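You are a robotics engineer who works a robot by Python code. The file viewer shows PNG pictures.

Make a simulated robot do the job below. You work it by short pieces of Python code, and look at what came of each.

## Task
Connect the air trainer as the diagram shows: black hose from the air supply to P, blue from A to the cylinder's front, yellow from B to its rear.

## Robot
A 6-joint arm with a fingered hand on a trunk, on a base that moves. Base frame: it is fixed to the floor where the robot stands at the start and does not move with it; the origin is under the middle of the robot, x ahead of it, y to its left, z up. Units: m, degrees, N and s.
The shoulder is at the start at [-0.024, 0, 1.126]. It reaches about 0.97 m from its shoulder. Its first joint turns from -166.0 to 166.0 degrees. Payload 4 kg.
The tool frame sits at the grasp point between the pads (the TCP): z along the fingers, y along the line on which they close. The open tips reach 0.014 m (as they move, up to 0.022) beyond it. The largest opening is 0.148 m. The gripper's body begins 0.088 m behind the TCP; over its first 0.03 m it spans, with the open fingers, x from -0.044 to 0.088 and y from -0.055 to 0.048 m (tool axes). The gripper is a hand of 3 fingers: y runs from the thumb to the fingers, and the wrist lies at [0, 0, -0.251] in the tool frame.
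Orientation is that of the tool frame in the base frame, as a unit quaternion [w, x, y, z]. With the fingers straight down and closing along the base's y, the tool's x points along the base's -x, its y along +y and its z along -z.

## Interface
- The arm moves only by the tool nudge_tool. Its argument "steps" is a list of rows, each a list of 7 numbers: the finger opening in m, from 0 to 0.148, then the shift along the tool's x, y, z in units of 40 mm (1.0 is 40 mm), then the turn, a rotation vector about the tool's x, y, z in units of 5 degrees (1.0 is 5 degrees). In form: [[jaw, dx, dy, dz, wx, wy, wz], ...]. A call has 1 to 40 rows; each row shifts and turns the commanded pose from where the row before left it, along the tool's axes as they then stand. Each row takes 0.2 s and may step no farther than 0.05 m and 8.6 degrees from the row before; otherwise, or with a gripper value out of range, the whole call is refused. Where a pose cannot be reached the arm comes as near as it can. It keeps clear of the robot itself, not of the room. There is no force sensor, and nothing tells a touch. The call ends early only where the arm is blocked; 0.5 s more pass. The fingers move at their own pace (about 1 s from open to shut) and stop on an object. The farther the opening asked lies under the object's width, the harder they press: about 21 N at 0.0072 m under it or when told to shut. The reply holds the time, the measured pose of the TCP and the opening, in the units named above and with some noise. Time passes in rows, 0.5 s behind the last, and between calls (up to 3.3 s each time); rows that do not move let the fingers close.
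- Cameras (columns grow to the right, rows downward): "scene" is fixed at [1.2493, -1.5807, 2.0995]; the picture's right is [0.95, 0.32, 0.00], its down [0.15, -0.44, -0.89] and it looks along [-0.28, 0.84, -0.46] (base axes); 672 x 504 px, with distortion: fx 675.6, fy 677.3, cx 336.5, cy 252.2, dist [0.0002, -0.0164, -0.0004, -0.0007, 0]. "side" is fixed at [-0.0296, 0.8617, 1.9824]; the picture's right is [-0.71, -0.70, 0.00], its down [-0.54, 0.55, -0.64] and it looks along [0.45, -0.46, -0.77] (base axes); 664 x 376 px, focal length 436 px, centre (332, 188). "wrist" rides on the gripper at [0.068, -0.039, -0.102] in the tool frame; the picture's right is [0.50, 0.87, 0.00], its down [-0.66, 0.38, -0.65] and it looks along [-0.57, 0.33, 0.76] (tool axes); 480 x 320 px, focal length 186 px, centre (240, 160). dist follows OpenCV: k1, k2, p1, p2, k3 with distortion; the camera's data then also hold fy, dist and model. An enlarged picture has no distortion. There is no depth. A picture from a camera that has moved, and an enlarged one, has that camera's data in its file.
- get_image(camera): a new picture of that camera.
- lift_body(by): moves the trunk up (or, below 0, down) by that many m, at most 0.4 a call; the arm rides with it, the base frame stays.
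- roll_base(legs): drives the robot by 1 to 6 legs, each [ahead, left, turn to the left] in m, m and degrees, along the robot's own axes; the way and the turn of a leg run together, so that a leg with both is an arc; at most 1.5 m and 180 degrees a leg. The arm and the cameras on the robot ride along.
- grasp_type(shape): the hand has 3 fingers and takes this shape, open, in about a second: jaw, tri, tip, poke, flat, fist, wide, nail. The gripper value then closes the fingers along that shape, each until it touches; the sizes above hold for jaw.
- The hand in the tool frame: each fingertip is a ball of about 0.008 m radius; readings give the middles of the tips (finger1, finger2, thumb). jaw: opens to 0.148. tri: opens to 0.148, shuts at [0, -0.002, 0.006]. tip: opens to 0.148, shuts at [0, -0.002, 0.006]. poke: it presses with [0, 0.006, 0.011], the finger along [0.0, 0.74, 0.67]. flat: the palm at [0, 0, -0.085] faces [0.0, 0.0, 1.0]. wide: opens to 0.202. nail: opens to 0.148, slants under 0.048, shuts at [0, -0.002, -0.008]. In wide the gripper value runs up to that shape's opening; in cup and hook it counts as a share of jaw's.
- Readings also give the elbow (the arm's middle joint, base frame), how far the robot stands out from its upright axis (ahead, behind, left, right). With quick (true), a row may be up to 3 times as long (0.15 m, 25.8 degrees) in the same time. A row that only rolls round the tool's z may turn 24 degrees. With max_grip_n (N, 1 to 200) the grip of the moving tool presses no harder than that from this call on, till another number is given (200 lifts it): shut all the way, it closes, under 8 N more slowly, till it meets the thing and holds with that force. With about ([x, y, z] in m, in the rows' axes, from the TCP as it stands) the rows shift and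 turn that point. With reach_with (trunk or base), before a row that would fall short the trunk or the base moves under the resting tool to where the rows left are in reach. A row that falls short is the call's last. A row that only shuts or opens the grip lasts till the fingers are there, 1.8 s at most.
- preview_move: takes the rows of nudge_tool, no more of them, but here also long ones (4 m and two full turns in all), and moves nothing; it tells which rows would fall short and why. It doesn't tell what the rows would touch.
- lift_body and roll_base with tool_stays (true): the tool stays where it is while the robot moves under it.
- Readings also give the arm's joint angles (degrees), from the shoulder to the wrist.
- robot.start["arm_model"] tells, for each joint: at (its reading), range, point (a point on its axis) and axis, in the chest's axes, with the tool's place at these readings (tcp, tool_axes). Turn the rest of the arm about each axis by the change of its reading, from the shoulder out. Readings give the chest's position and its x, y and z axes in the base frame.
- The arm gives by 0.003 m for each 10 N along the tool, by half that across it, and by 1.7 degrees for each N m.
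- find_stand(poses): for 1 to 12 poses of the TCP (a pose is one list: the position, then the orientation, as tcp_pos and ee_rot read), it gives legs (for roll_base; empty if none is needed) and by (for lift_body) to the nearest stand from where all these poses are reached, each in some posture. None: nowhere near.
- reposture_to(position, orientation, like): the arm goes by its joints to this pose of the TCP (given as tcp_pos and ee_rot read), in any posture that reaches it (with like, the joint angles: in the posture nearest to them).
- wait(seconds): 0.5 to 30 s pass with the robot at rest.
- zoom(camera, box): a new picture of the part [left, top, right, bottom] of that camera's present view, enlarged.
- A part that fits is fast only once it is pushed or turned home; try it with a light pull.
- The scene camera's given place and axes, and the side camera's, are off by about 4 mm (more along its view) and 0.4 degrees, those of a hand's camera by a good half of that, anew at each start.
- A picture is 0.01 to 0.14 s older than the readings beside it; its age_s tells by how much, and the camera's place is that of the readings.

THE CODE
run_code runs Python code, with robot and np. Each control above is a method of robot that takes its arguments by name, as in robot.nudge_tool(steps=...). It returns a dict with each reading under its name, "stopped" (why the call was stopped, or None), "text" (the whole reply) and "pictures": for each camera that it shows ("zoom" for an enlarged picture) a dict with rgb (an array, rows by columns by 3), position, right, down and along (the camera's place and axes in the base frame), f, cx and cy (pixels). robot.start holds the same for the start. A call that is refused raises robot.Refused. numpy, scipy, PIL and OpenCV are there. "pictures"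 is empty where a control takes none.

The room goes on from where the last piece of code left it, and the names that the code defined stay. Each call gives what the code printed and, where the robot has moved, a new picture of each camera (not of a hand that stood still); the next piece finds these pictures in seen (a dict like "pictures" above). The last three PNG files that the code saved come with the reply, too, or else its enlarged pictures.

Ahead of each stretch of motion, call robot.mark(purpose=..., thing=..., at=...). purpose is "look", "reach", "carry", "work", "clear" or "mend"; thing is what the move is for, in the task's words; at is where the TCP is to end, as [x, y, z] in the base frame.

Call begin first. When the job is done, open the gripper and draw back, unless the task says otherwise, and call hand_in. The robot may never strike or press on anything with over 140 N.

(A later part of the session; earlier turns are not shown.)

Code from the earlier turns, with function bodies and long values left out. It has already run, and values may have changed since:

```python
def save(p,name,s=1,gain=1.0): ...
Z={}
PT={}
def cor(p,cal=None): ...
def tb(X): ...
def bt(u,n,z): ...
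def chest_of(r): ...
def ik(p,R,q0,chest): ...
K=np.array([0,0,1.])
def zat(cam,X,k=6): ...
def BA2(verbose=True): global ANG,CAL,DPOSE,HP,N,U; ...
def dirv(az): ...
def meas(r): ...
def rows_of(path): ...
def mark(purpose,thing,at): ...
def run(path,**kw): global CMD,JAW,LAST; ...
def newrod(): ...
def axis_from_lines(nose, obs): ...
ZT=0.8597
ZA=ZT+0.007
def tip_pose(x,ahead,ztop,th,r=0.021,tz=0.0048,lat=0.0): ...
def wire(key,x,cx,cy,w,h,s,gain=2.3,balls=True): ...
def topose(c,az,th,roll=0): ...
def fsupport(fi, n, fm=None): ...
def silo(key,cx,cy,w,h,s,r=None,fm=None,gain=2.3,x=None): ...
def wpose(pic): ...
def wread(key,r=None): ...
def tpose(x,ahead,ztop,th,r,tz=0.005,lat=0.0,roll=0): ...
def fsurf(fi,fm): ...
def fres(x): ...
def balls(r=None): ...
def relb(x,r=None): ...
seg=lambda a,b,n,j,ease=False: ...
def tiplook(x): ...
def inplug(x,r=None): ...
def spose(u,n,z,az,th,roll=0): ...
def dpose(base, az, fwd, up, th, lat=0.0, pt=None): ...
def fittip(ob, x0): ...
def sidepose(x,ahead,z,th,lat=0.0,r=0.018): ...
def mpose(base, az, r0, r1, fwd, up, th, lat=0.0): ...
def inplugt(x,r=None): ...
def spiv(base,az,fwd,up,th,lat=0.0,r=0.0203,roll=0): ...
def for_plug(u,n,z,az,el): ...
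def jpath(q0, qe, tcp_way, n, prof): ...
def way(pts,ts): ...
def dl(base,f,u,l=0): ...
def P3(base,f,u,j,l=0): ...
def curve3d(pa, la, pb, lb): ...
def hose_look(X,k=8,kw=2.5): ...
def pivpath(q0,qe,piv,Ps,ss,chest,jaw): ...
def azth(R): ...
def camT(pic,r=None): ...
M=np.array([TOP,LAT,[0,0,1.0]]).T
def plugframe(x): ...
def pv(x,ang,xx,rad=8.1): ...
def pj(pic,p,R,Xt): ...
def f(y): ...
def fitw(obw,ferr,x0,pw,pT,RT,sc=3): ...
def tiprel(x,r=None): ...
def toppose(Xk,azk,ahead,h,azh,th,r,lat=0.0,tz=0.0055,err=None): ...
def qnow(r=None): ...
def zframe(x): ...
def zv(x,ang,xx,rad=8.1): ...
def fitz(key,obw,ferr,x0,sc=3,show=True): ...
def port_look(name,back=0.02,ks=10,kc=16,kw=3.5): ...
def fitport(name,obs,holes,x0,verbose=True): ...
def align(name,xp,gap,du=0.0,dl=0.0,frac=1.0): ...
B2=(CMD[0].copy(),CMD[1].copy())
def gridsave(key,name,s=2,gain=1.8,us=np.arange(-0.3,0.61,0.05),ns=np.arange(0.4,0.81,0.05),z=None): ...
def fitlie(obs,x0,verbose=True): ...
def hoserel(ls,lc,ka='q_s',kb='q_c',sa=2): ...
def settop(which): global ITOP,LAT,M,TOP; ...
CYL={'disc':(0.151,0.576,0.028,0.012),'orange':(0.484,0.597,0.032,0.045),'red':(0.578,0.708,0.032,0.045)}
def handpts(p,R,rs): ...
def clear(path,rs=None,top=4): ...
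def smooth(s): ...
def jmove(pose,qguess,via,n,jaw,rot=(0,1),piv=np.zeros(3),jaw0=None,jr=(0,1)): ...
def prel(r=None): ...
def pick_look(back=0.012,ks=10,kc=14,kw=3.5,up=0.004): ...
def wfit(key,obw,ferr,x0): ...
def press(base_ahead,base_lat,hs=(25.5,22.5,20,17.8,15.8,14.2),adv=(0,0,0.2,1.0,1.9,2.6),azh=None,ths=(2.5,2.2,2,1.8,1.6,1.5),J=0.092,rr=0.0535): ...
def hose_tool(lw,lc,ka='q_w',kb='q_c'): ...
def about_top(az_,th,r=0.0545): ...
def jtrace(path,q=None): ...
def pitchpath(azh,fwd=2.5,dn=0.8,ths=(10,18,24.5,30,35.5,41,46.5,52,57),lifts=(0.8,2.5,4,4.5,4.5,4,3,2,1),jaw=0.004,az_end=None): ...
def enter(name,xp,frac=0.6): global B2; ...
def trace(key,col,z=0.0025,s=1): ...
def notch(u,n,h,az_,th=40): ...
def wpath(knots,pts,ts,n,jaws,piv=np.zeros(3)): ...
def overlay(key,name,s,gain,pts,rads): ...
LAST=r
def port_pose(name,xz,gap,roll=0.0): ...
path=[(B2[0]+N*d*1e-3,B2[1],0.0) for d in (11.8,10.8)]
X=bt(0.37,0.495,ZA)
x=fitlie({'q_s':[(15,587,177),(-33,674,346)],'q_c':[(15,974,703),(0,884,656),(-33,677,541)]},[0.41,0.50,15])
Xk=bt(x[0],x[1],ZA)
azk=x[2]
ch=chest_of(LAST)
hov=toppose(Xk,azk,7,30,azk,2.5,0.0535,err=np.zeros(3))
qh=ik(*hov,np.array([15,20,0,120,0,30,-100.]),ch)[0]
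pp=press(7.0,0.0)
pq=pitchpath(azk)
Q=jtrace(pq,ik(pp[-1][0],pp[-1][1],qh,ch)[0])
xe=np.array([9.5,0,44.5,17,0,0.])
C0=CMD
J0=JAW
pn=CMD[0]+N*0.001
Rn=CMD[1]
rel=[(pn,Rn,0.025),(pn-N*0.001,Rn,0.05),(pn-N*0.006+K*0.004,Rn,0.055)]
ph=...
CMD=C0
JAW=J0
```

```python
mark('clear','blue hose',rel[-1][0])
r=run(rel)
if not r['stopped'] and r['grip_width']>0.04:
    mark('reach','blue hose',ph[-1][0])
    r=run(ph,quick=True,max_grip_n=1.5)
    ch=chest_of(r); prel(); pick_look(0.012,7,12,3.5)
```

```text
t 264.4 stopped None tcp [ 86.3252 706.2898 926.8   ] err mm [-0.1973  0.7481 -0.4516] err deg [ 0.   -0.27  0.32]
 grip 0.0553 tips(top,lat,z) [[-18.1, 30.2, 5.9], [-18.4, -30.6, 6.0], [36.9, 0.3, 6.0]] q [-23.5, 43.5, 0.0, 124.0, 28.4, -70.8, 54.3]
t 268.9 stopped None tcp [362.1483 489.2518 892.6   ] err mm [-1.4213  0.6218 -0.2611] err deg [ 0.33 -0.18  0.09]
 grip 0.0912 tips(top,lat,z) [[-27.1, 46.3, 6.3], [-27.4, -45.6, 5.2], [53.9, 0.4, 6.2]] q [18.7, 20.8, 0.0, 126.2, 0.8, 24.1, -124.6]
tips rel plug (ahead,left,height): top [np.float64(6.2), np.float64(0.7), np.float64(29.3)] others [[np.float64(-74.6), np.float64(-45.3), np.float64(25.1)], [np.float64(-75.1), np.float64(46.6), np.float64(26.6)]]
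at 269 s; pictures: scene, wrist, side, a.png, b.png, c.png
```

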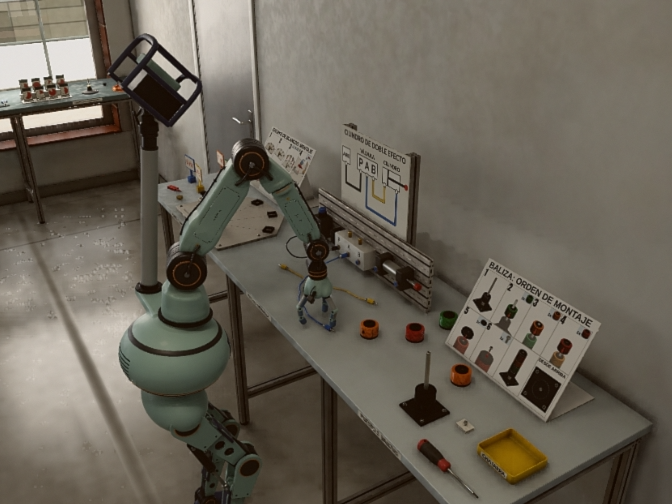

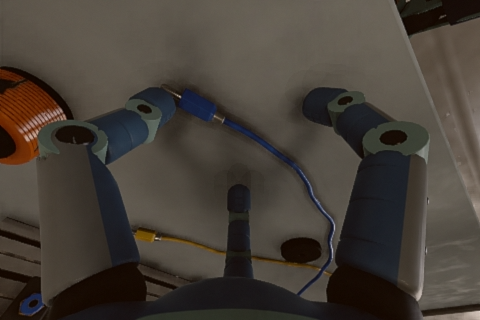

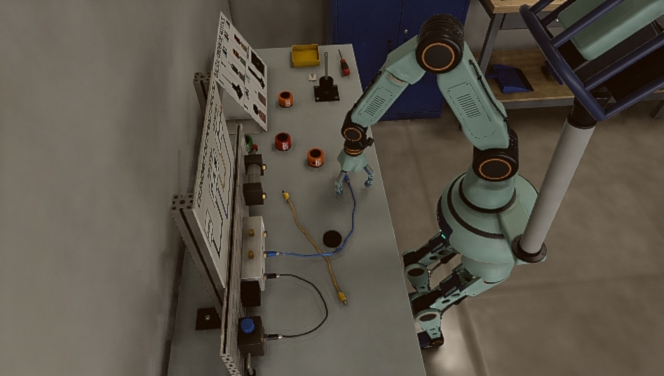

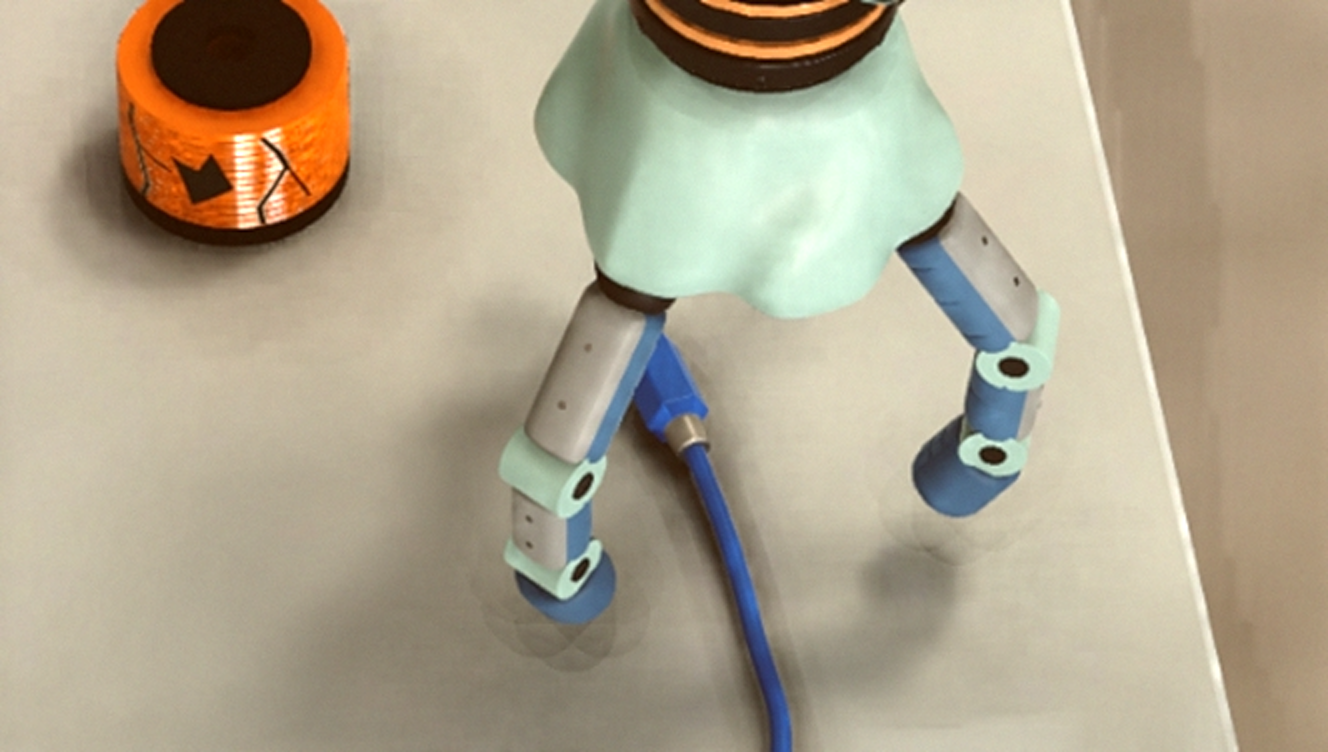

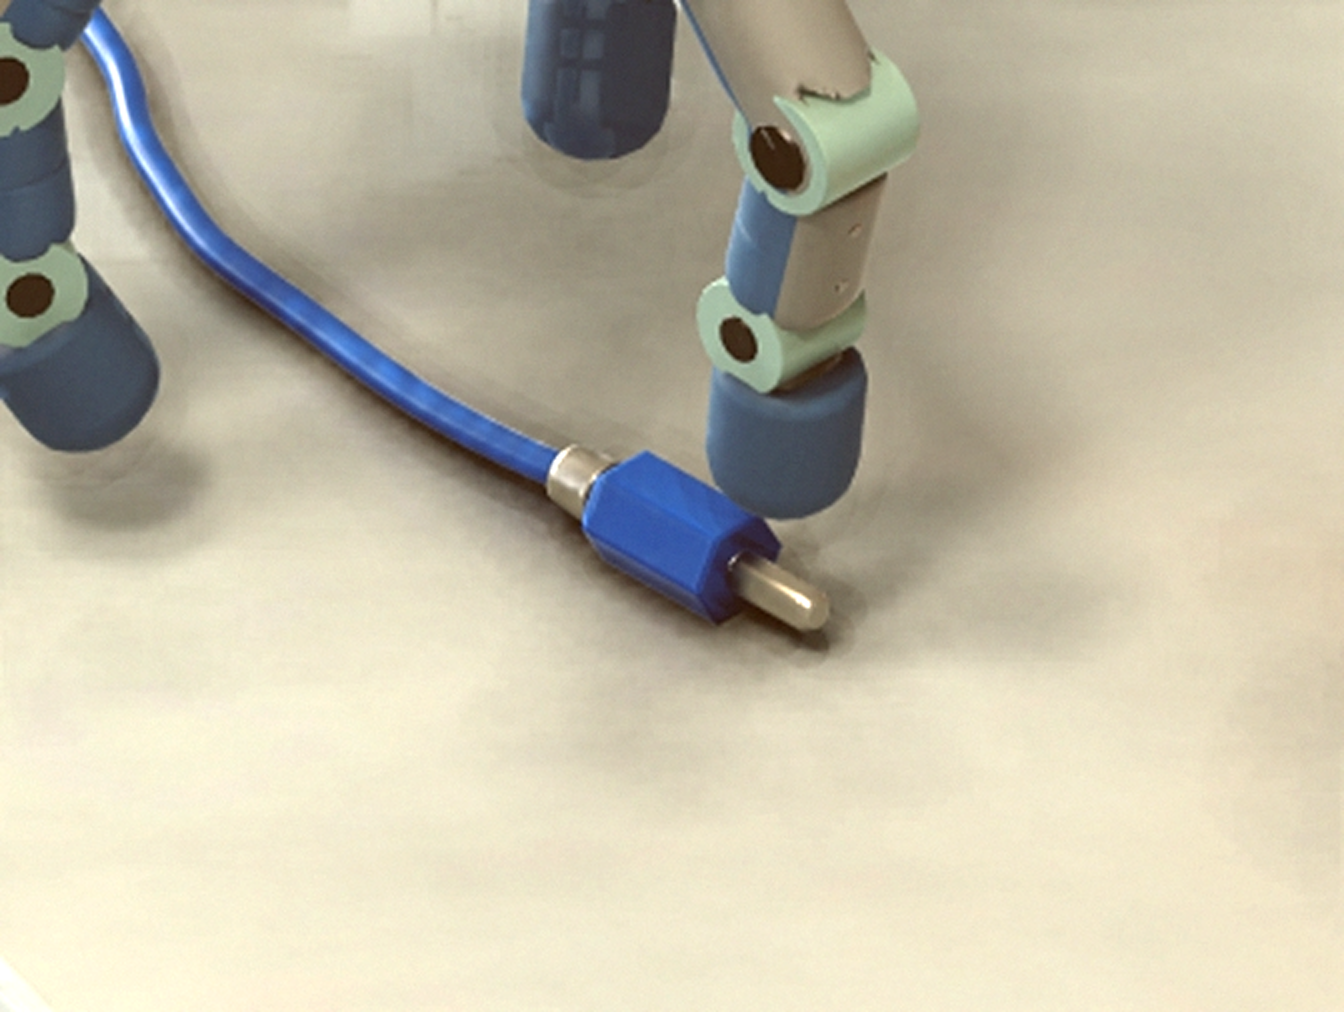

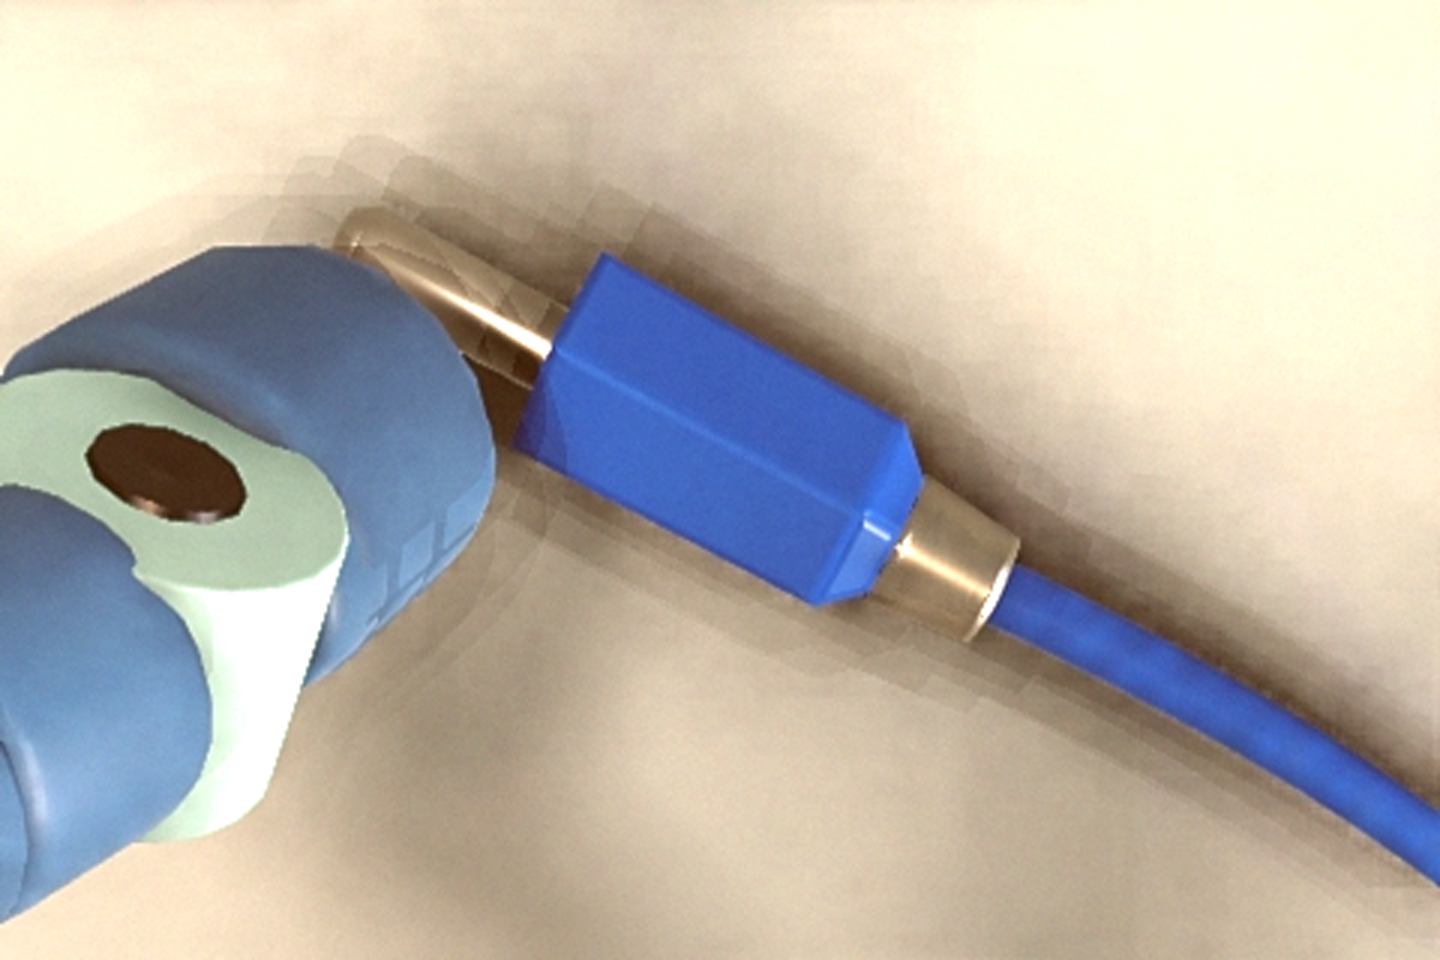

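```python
Xn,an,xx=wfit('q_w',[(-90,0,604,254),(-30,0,555,350),(30,0,514,448),(-90,-22,906,423),(-30,-22,866,518),(30,-22,815,606)],[(15,348,236),(-33,995,590)],[46,0,28,2,0,0])
```

```text
[47.5  0.6 28.8  2.1  0.9  2.6] 0.95
hex front [0.4095 0.5013 0.8661] h 6.4 az 14.0 el 0.6 rel old [1.  0.6]
  tip rel plug [-74.7 -46.8  19.7]
  tip rel plug [-76.5  45.1  20.8]
  tip rel plug [ 5.5  0.3 22.8]
at 269 s; pictures: none, as the robot has not moved
```

```python
azh=13.7
pp=press(8.2,-0.2,azh=azh)
mark('reach','blue hose',pp[-1][0])
r=run(pp,max_grip_n=1.5); prel(); pick_look(0.03,7,12,2.4,up=0.008)
```

```text
t 270.5 stopped None tcp [366.9755 490.8004 880.    ] err mm [-0.1254  0.3731  2.0024] err deg [-0.06 -0.21  0.01]
 grip 0.0913 tips(top,lat,z) [[-27.1, 46.3, 6.3], [-27.4, -45.6, 5.2], [53.9, 0.4, 6.2]] q [19.5, 23.5, 0.0, 125.0, 2.6, 23.7, -125.9]
tips rel plug (ahead,left,height): top [np.float64(11.2), np.float64(-0.2), np.float64(15.7)] others [[np.float64(-70.6), np.float64(-44.6), np.float64(13.3)], [np.float64(-69.2), np.float64(47.3), np.float64(14.2)]]
at 270 s; pictures: scene, wrist, side, a.png, b.png, c.png
```

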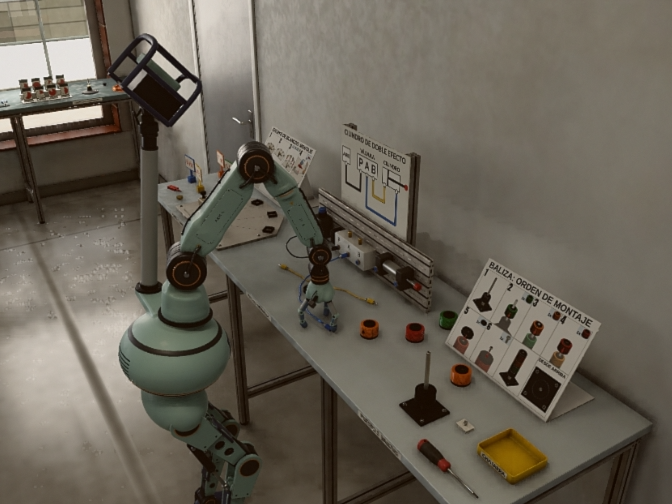

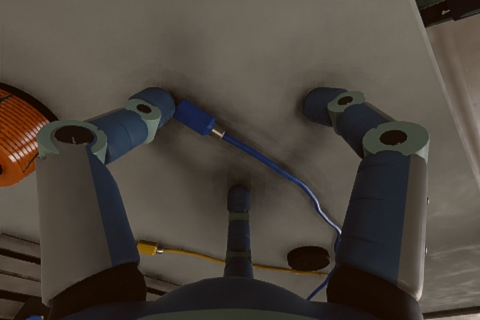

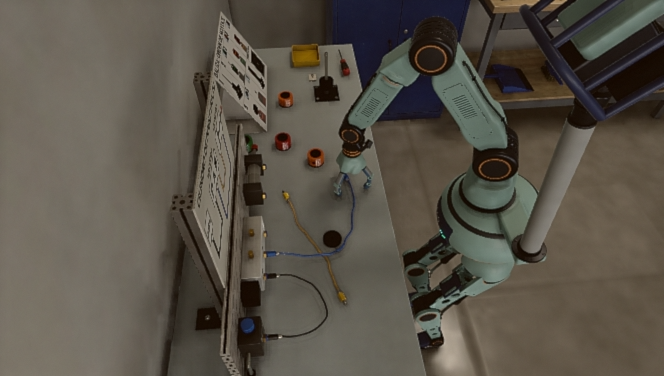

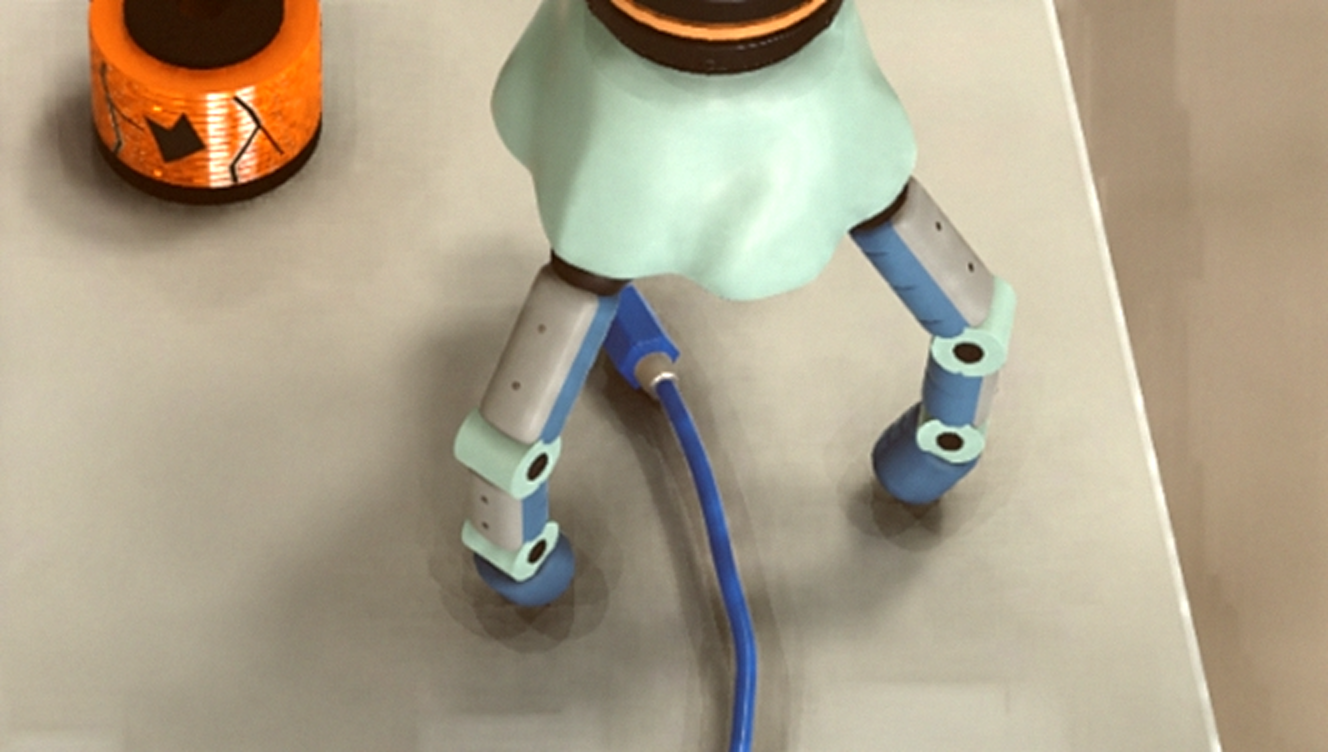

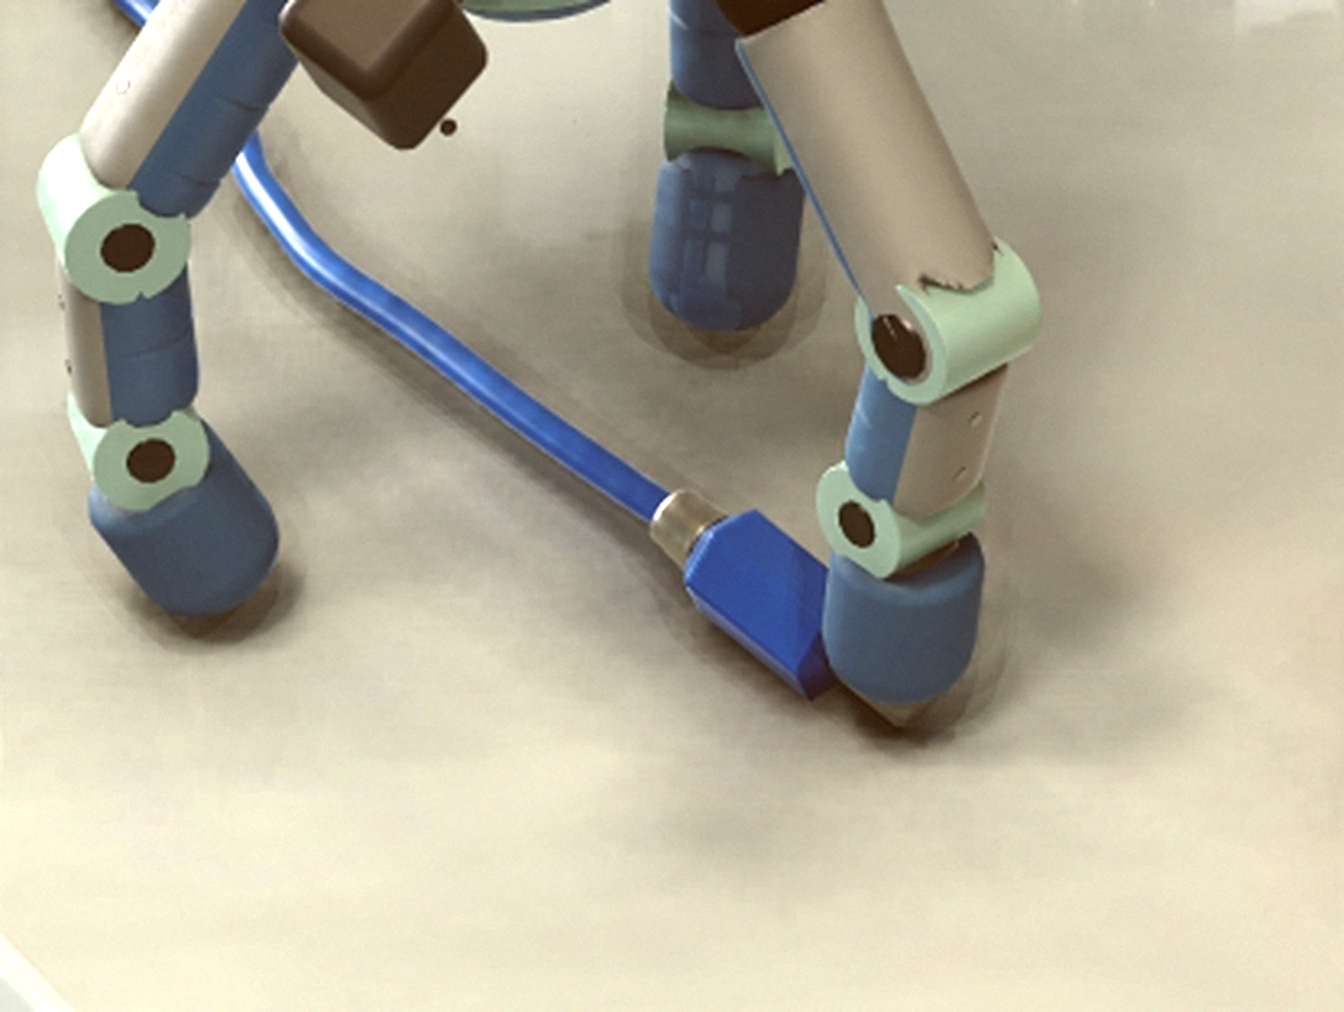

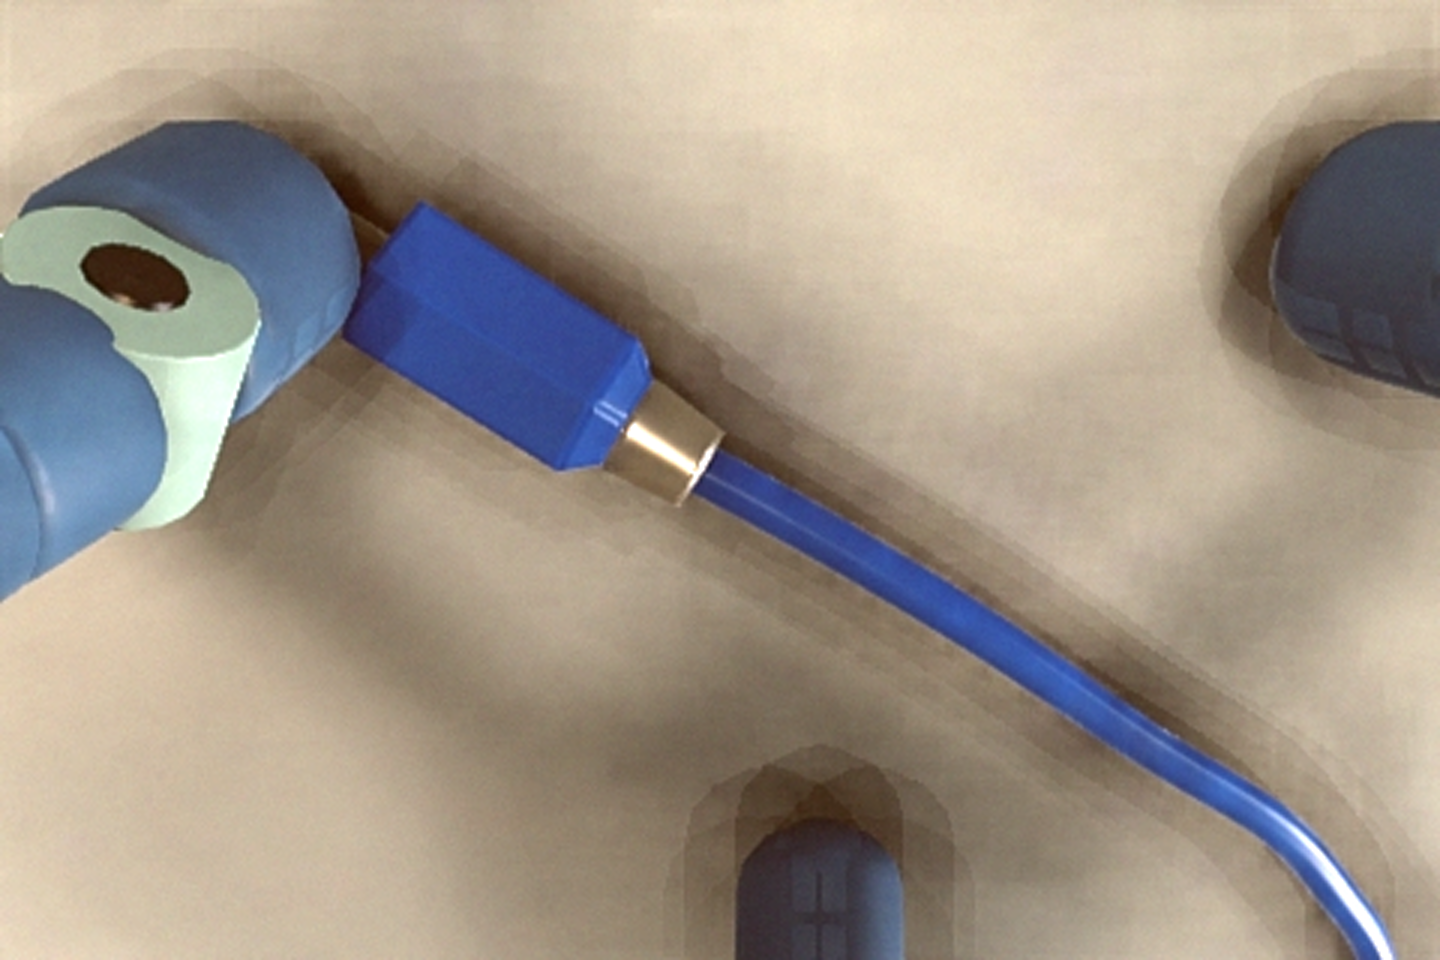

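```python
Xn,an,xx=wfit('q_w',[(-90,0,421,202),(-30,0,376,263),(30,0,343,338),(-90,-22,638,338),(-30,-22,597,404),(30,-22,560,470)],[(-33,700,469)],[46,0,14,14,0,0])
hoserel([(665,382),(683,420),(703,475),(720,540),(735,600),(745,660)],[(660,510),(560,443),(470,380),(400,320),(320,265),(260,190)])
hose_tool([(710,472),(800,527),(900,588),(1000,650),(1100,720)],[(660,510),(560,443),(470,380),(400,320),(320,265),(260,190)])
```

```text
[45.7 -0.1 14.3 10.5  1.2 -2.1] 0.98
hex front [0.4118 0.5018 0.8671] h 7.4 az 12.5 el -8.8 rel old [3.3 0.4]
  tip rel plug [-72.1 -47.9  -5.3]
  tip rel plug [-74.5  44.   -4.6]
  tip rel plug [ 6.6 -0.3  9.5]
0.85 [-30.9   0.2  14. ]
0.05 [-43.6   0.5  13.9]
0.05 [-61.4   2.5  14. ]
0.02 [-81.    6.   13.5]
0.05 [-98.9   9.4  13.1]
0.04 [-115.6   13.6   12.1]
1.73 [14.3  2.3  4. ] 16.7
0.04 [ 2.  -3.1 10.6] 9.8
0.04 [-11.   -5.   11.1] 8.9
0.04 [-25.2  -7.   11.5] 8.1
0.03 [-42.8 -11.6  13.7] 5.3
at 270 s; pictures: none, as the robot has not moved
```

```python
p,R=CMD; d=dirv(azh)
path=[(p+d*0.0008-K*0.0012,R,0.092),(p+d*0.0015-K*0.0023,R,0.092)]
mark('reach','blue hose',path[-1][0])
r=run(path,max_grip_n=1.5); prel(); pick_look(0.03,7,12,2.4,up=0.008)
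```

```text
t 271.3 stopped None tcp [367.8205 489.9424 877.4   ] err mm [-0.7378 -0.8401  1.7024] err deg [ 0.01 -0.35  0.11]
 grip 0.0913 tips(top,lat,z) [[-27.1, 46.3, 6.3], [-27.4, -45.6, 5.2], [53.9, 0.4, 6.2]] q [19.6, 23.8, 0.0, 124.9, 2.4, 23.3, -125.9]
tips rel plug (ahead,left,height): top [np.float64(11.8), np.float64(-1.2), np.float64(13.2)] others [[np.float64(-69.9), np.float64(-45.7), np.float64(10.6)], [np.float64(-68.7), np.float64(46.2), np.float64(11.6)]]
at 271 s; pictures: scene, wrist, side, a.png, b.png, c.png
```

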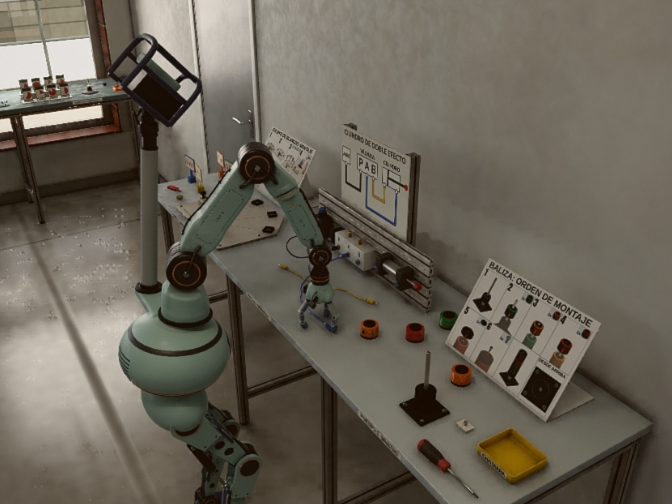

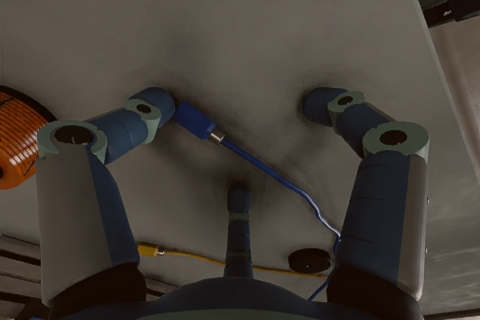

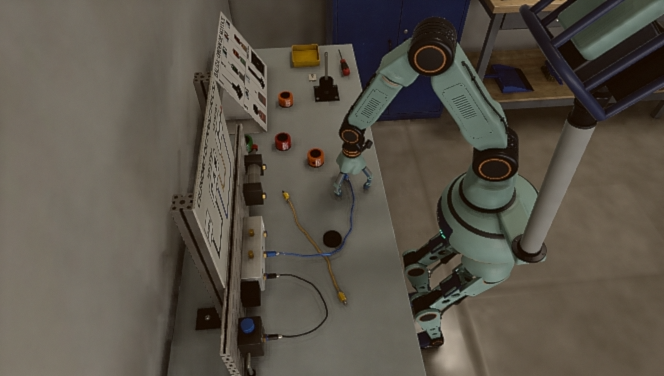

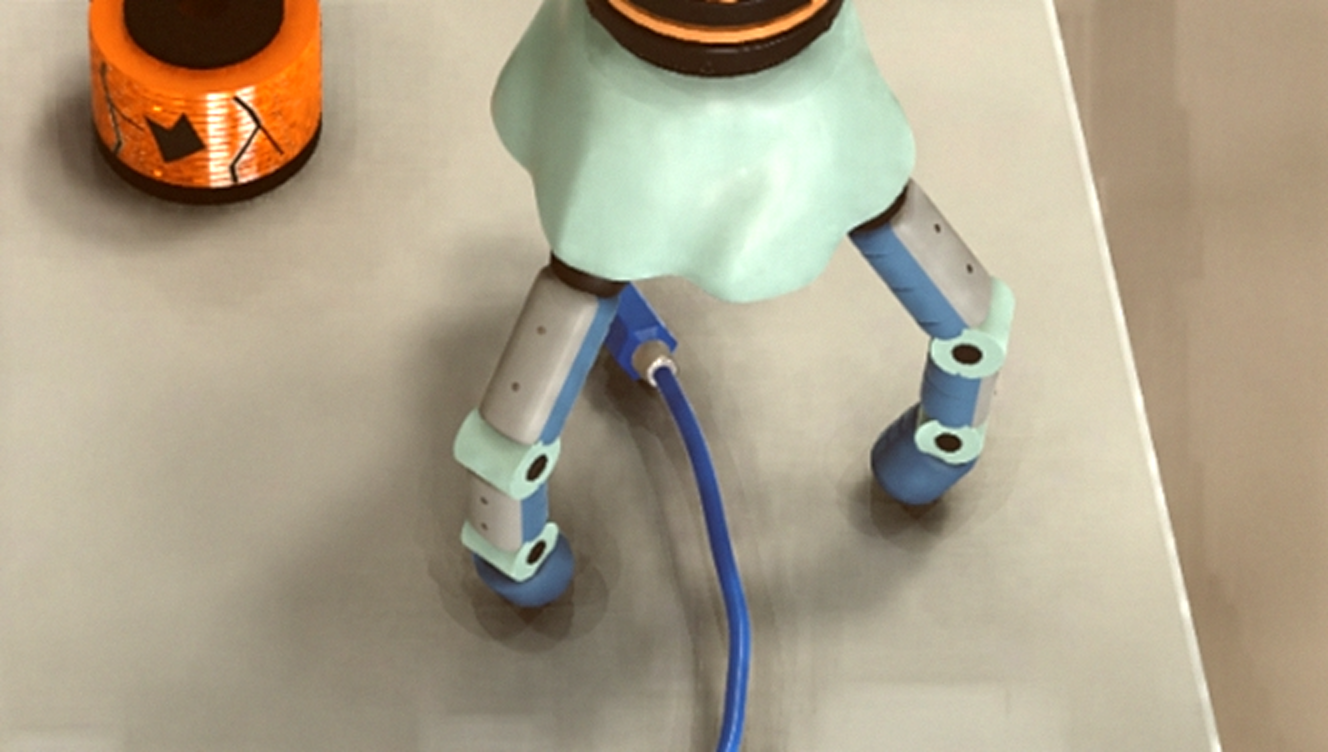

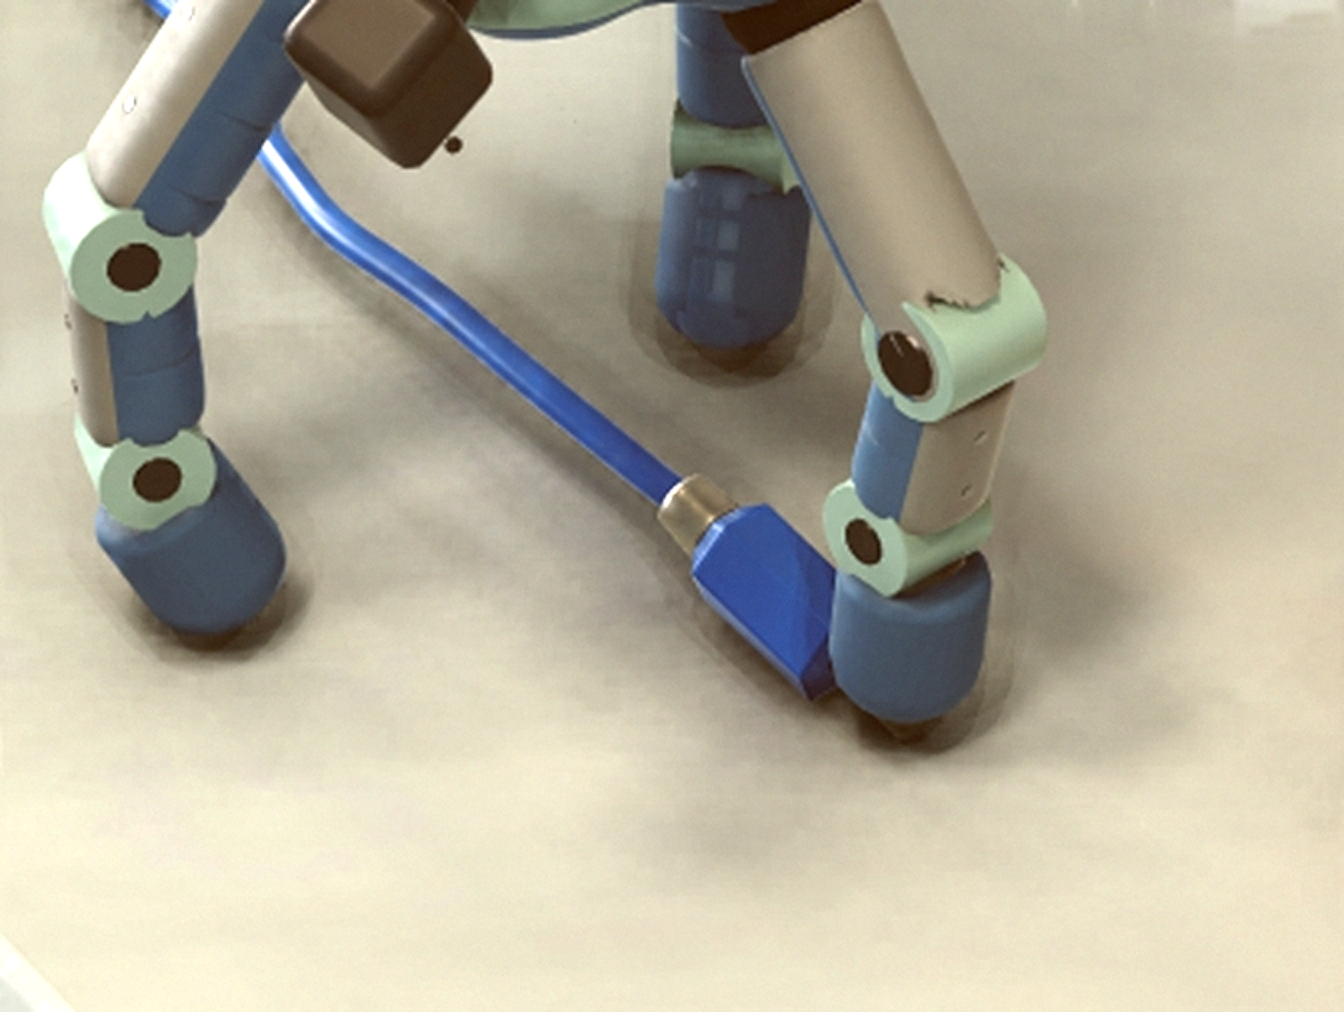

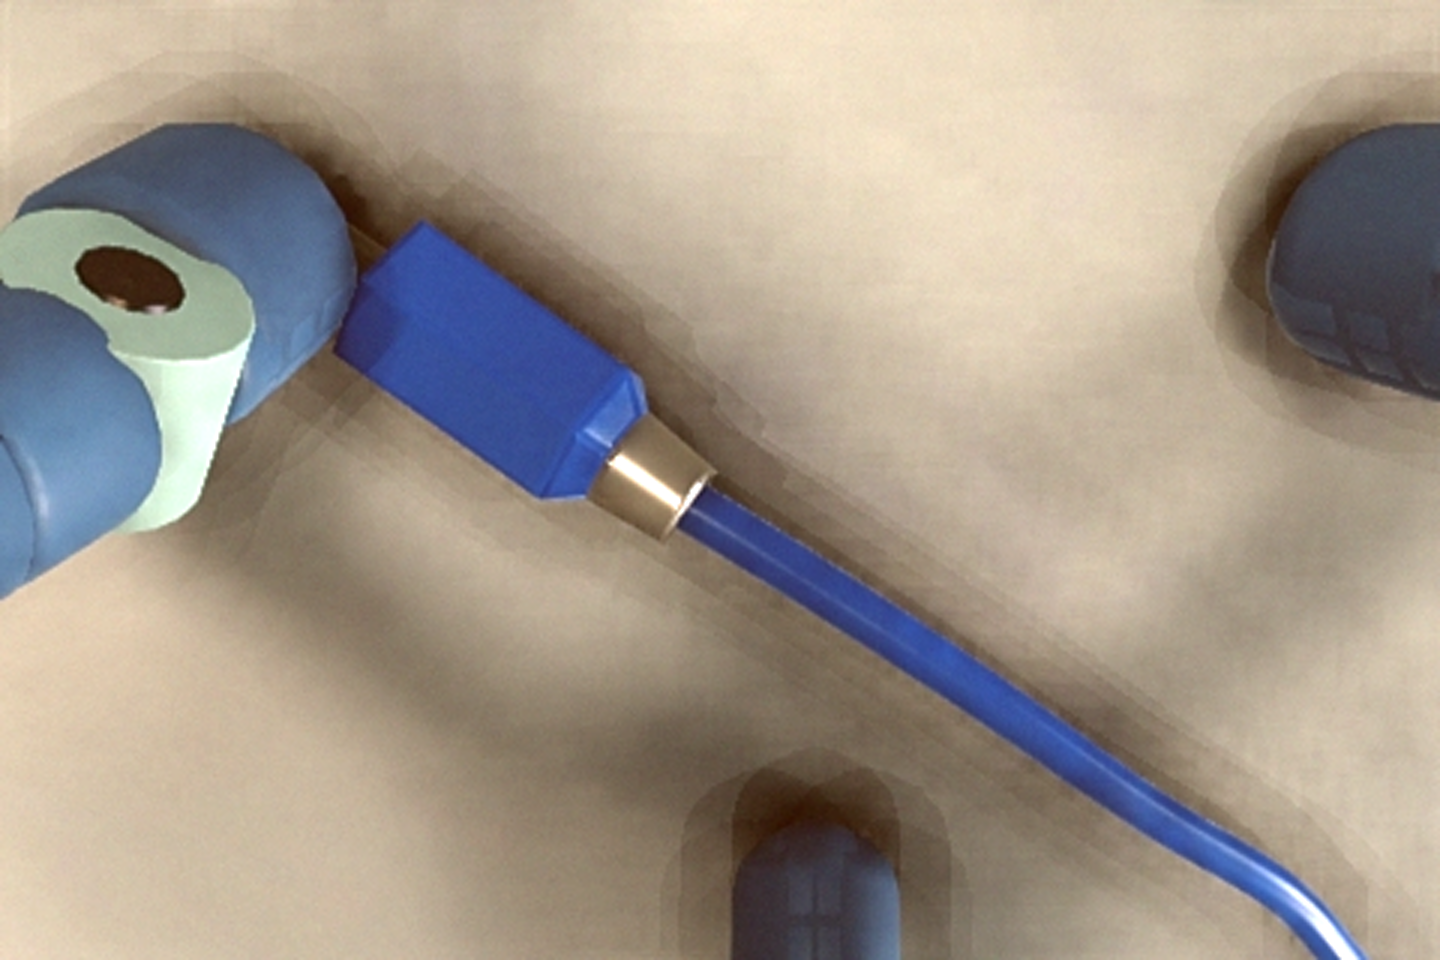

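```python
Xn,an,xx=wfit('q_w',[(-90,0,423,221),(-30,0,367,277),(30,0,334,350),(-90,-22,629,369),(-30,-22,577,431),(30,-22,540,497)],[(-33,688,506)],[45,0,12,19,0,0])
a,s,t=plugframe(xx); print('ferrule end',np.round(xx[:3]-33*a,1))
hoserel([(662,375),(681,410),(700,465),(716,530),(730,590)],[(675,495),(580,420),(500,355),(420,288),(340,235),(280,155)])
def hose_ws(lw,ls):
    pm,Rm=meas(LAST)
    for e,X in curve3d(cor(Z['q_w']),np.array(lw)/3,cor(Z['q_s']),np.array(ls)/2):
        print(round(e*1e3,2), np.round((X-pm)@Rm@M*1e3,1), round((X[2]-ZT)*1e3,1))
hose_ws([(760,550),(850,610),(950,680),(1050,752)],[(660,370),(681,410),(700,465),(716,530),(730,590),(739,650)])
```

```text
[44.8 -0.6 13.2 18.1  1.3 -0.8] 0.76
hex front [0.4115 0.5013 0.8656] h 5.9 az 12.4 el -16.2 rel old [ 2.9 -0. ]
  tip rel plug [-69.4 -48.6 -15.3]
  tip rel plug [-72.1  43.2 -15.1]
  tip rel plug [ 6.5 -0.8  9.5]
ferrule end [13.4 -1.4  3. ]
0.02 [-30.5   0.9  16.4]
0.07 [-44.1   1.4  18.5]
0.03 [-62.6   4.   19.7]
0.03 [-82.6   7.9  19.8]
0.03 [-99.7  11.3  18.6]
0.05 [ 6.7 -1.9 -2. ] 19.9
0.06 [-3.1 -2.3 -4.2] 21.8
0.06 [-15.   -3.7  -6. ] 23.2
0.06 [-28.1  -5.8  -7.4] 24.2
at 271 s; pictures: none, as the robot has not moved
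```

```python
azh=11.5
p1,R1=about_top(12.6,1.5); p,R=about_top(azh,1.5)
path=[(p1,R1,0.004),(p,R,0.004)]+[(p,R,0.004)]*2
mark('reach','blue hose',p)
r=run(path,max_grip_n=2); prel()
```

```text
t 272.5 stopped None tcp [368.8708 492.8999 877.5   ] err mm [0.7701 0.0704 1.8024] err deg [ 0.03 -0.35  0.05]
 grip 0.0675 tips(top,lat,z) [[-20.0, 34.8, 5.9], [-19.6, -33.9, 6.6], [42.8, -0.7, 6.8]] q [19.5, 23.8, 0.0, 124.7, 2.4, 23.3, -123.6]
tips rel plug (ahead,left,height): top [np.float64(2.5), np.float64(1.0), np.float64(12.4)] others [[np.float64(-62.2), np.float64(-30.8), np.float64(11.3)], [np.float64(-57.9), np.float64(37.7), np.float64(10.5)]]
at 273 s; pictures: scene, wrist, side
```

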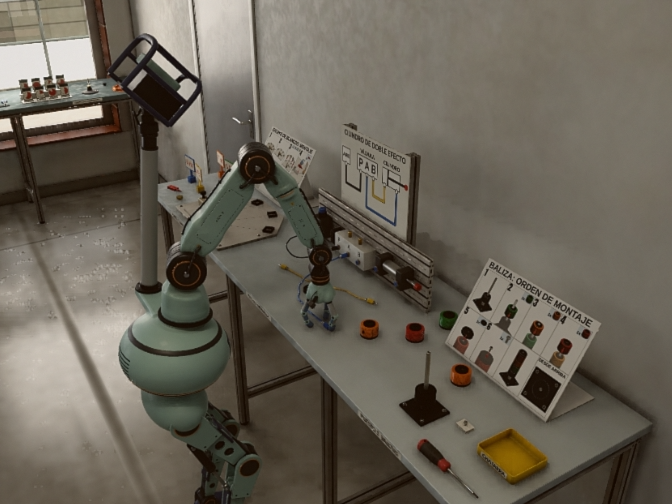

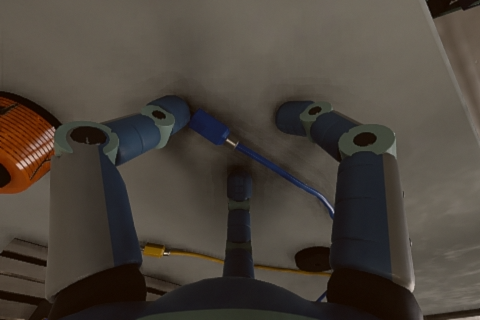

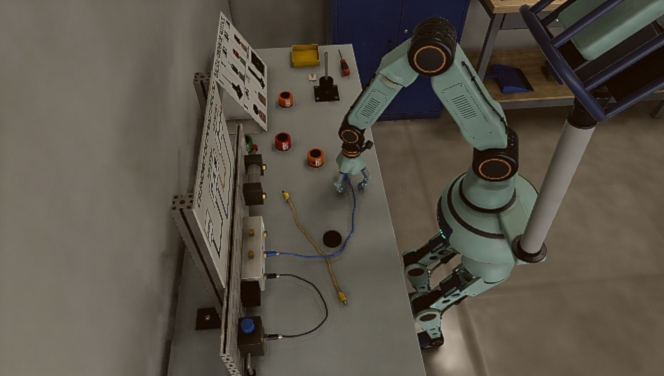

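```python
pick_look(0.04,10,14,3,up=0.008)
```

```text
at 275 s; pictures: a.png, b.png, c.png
```

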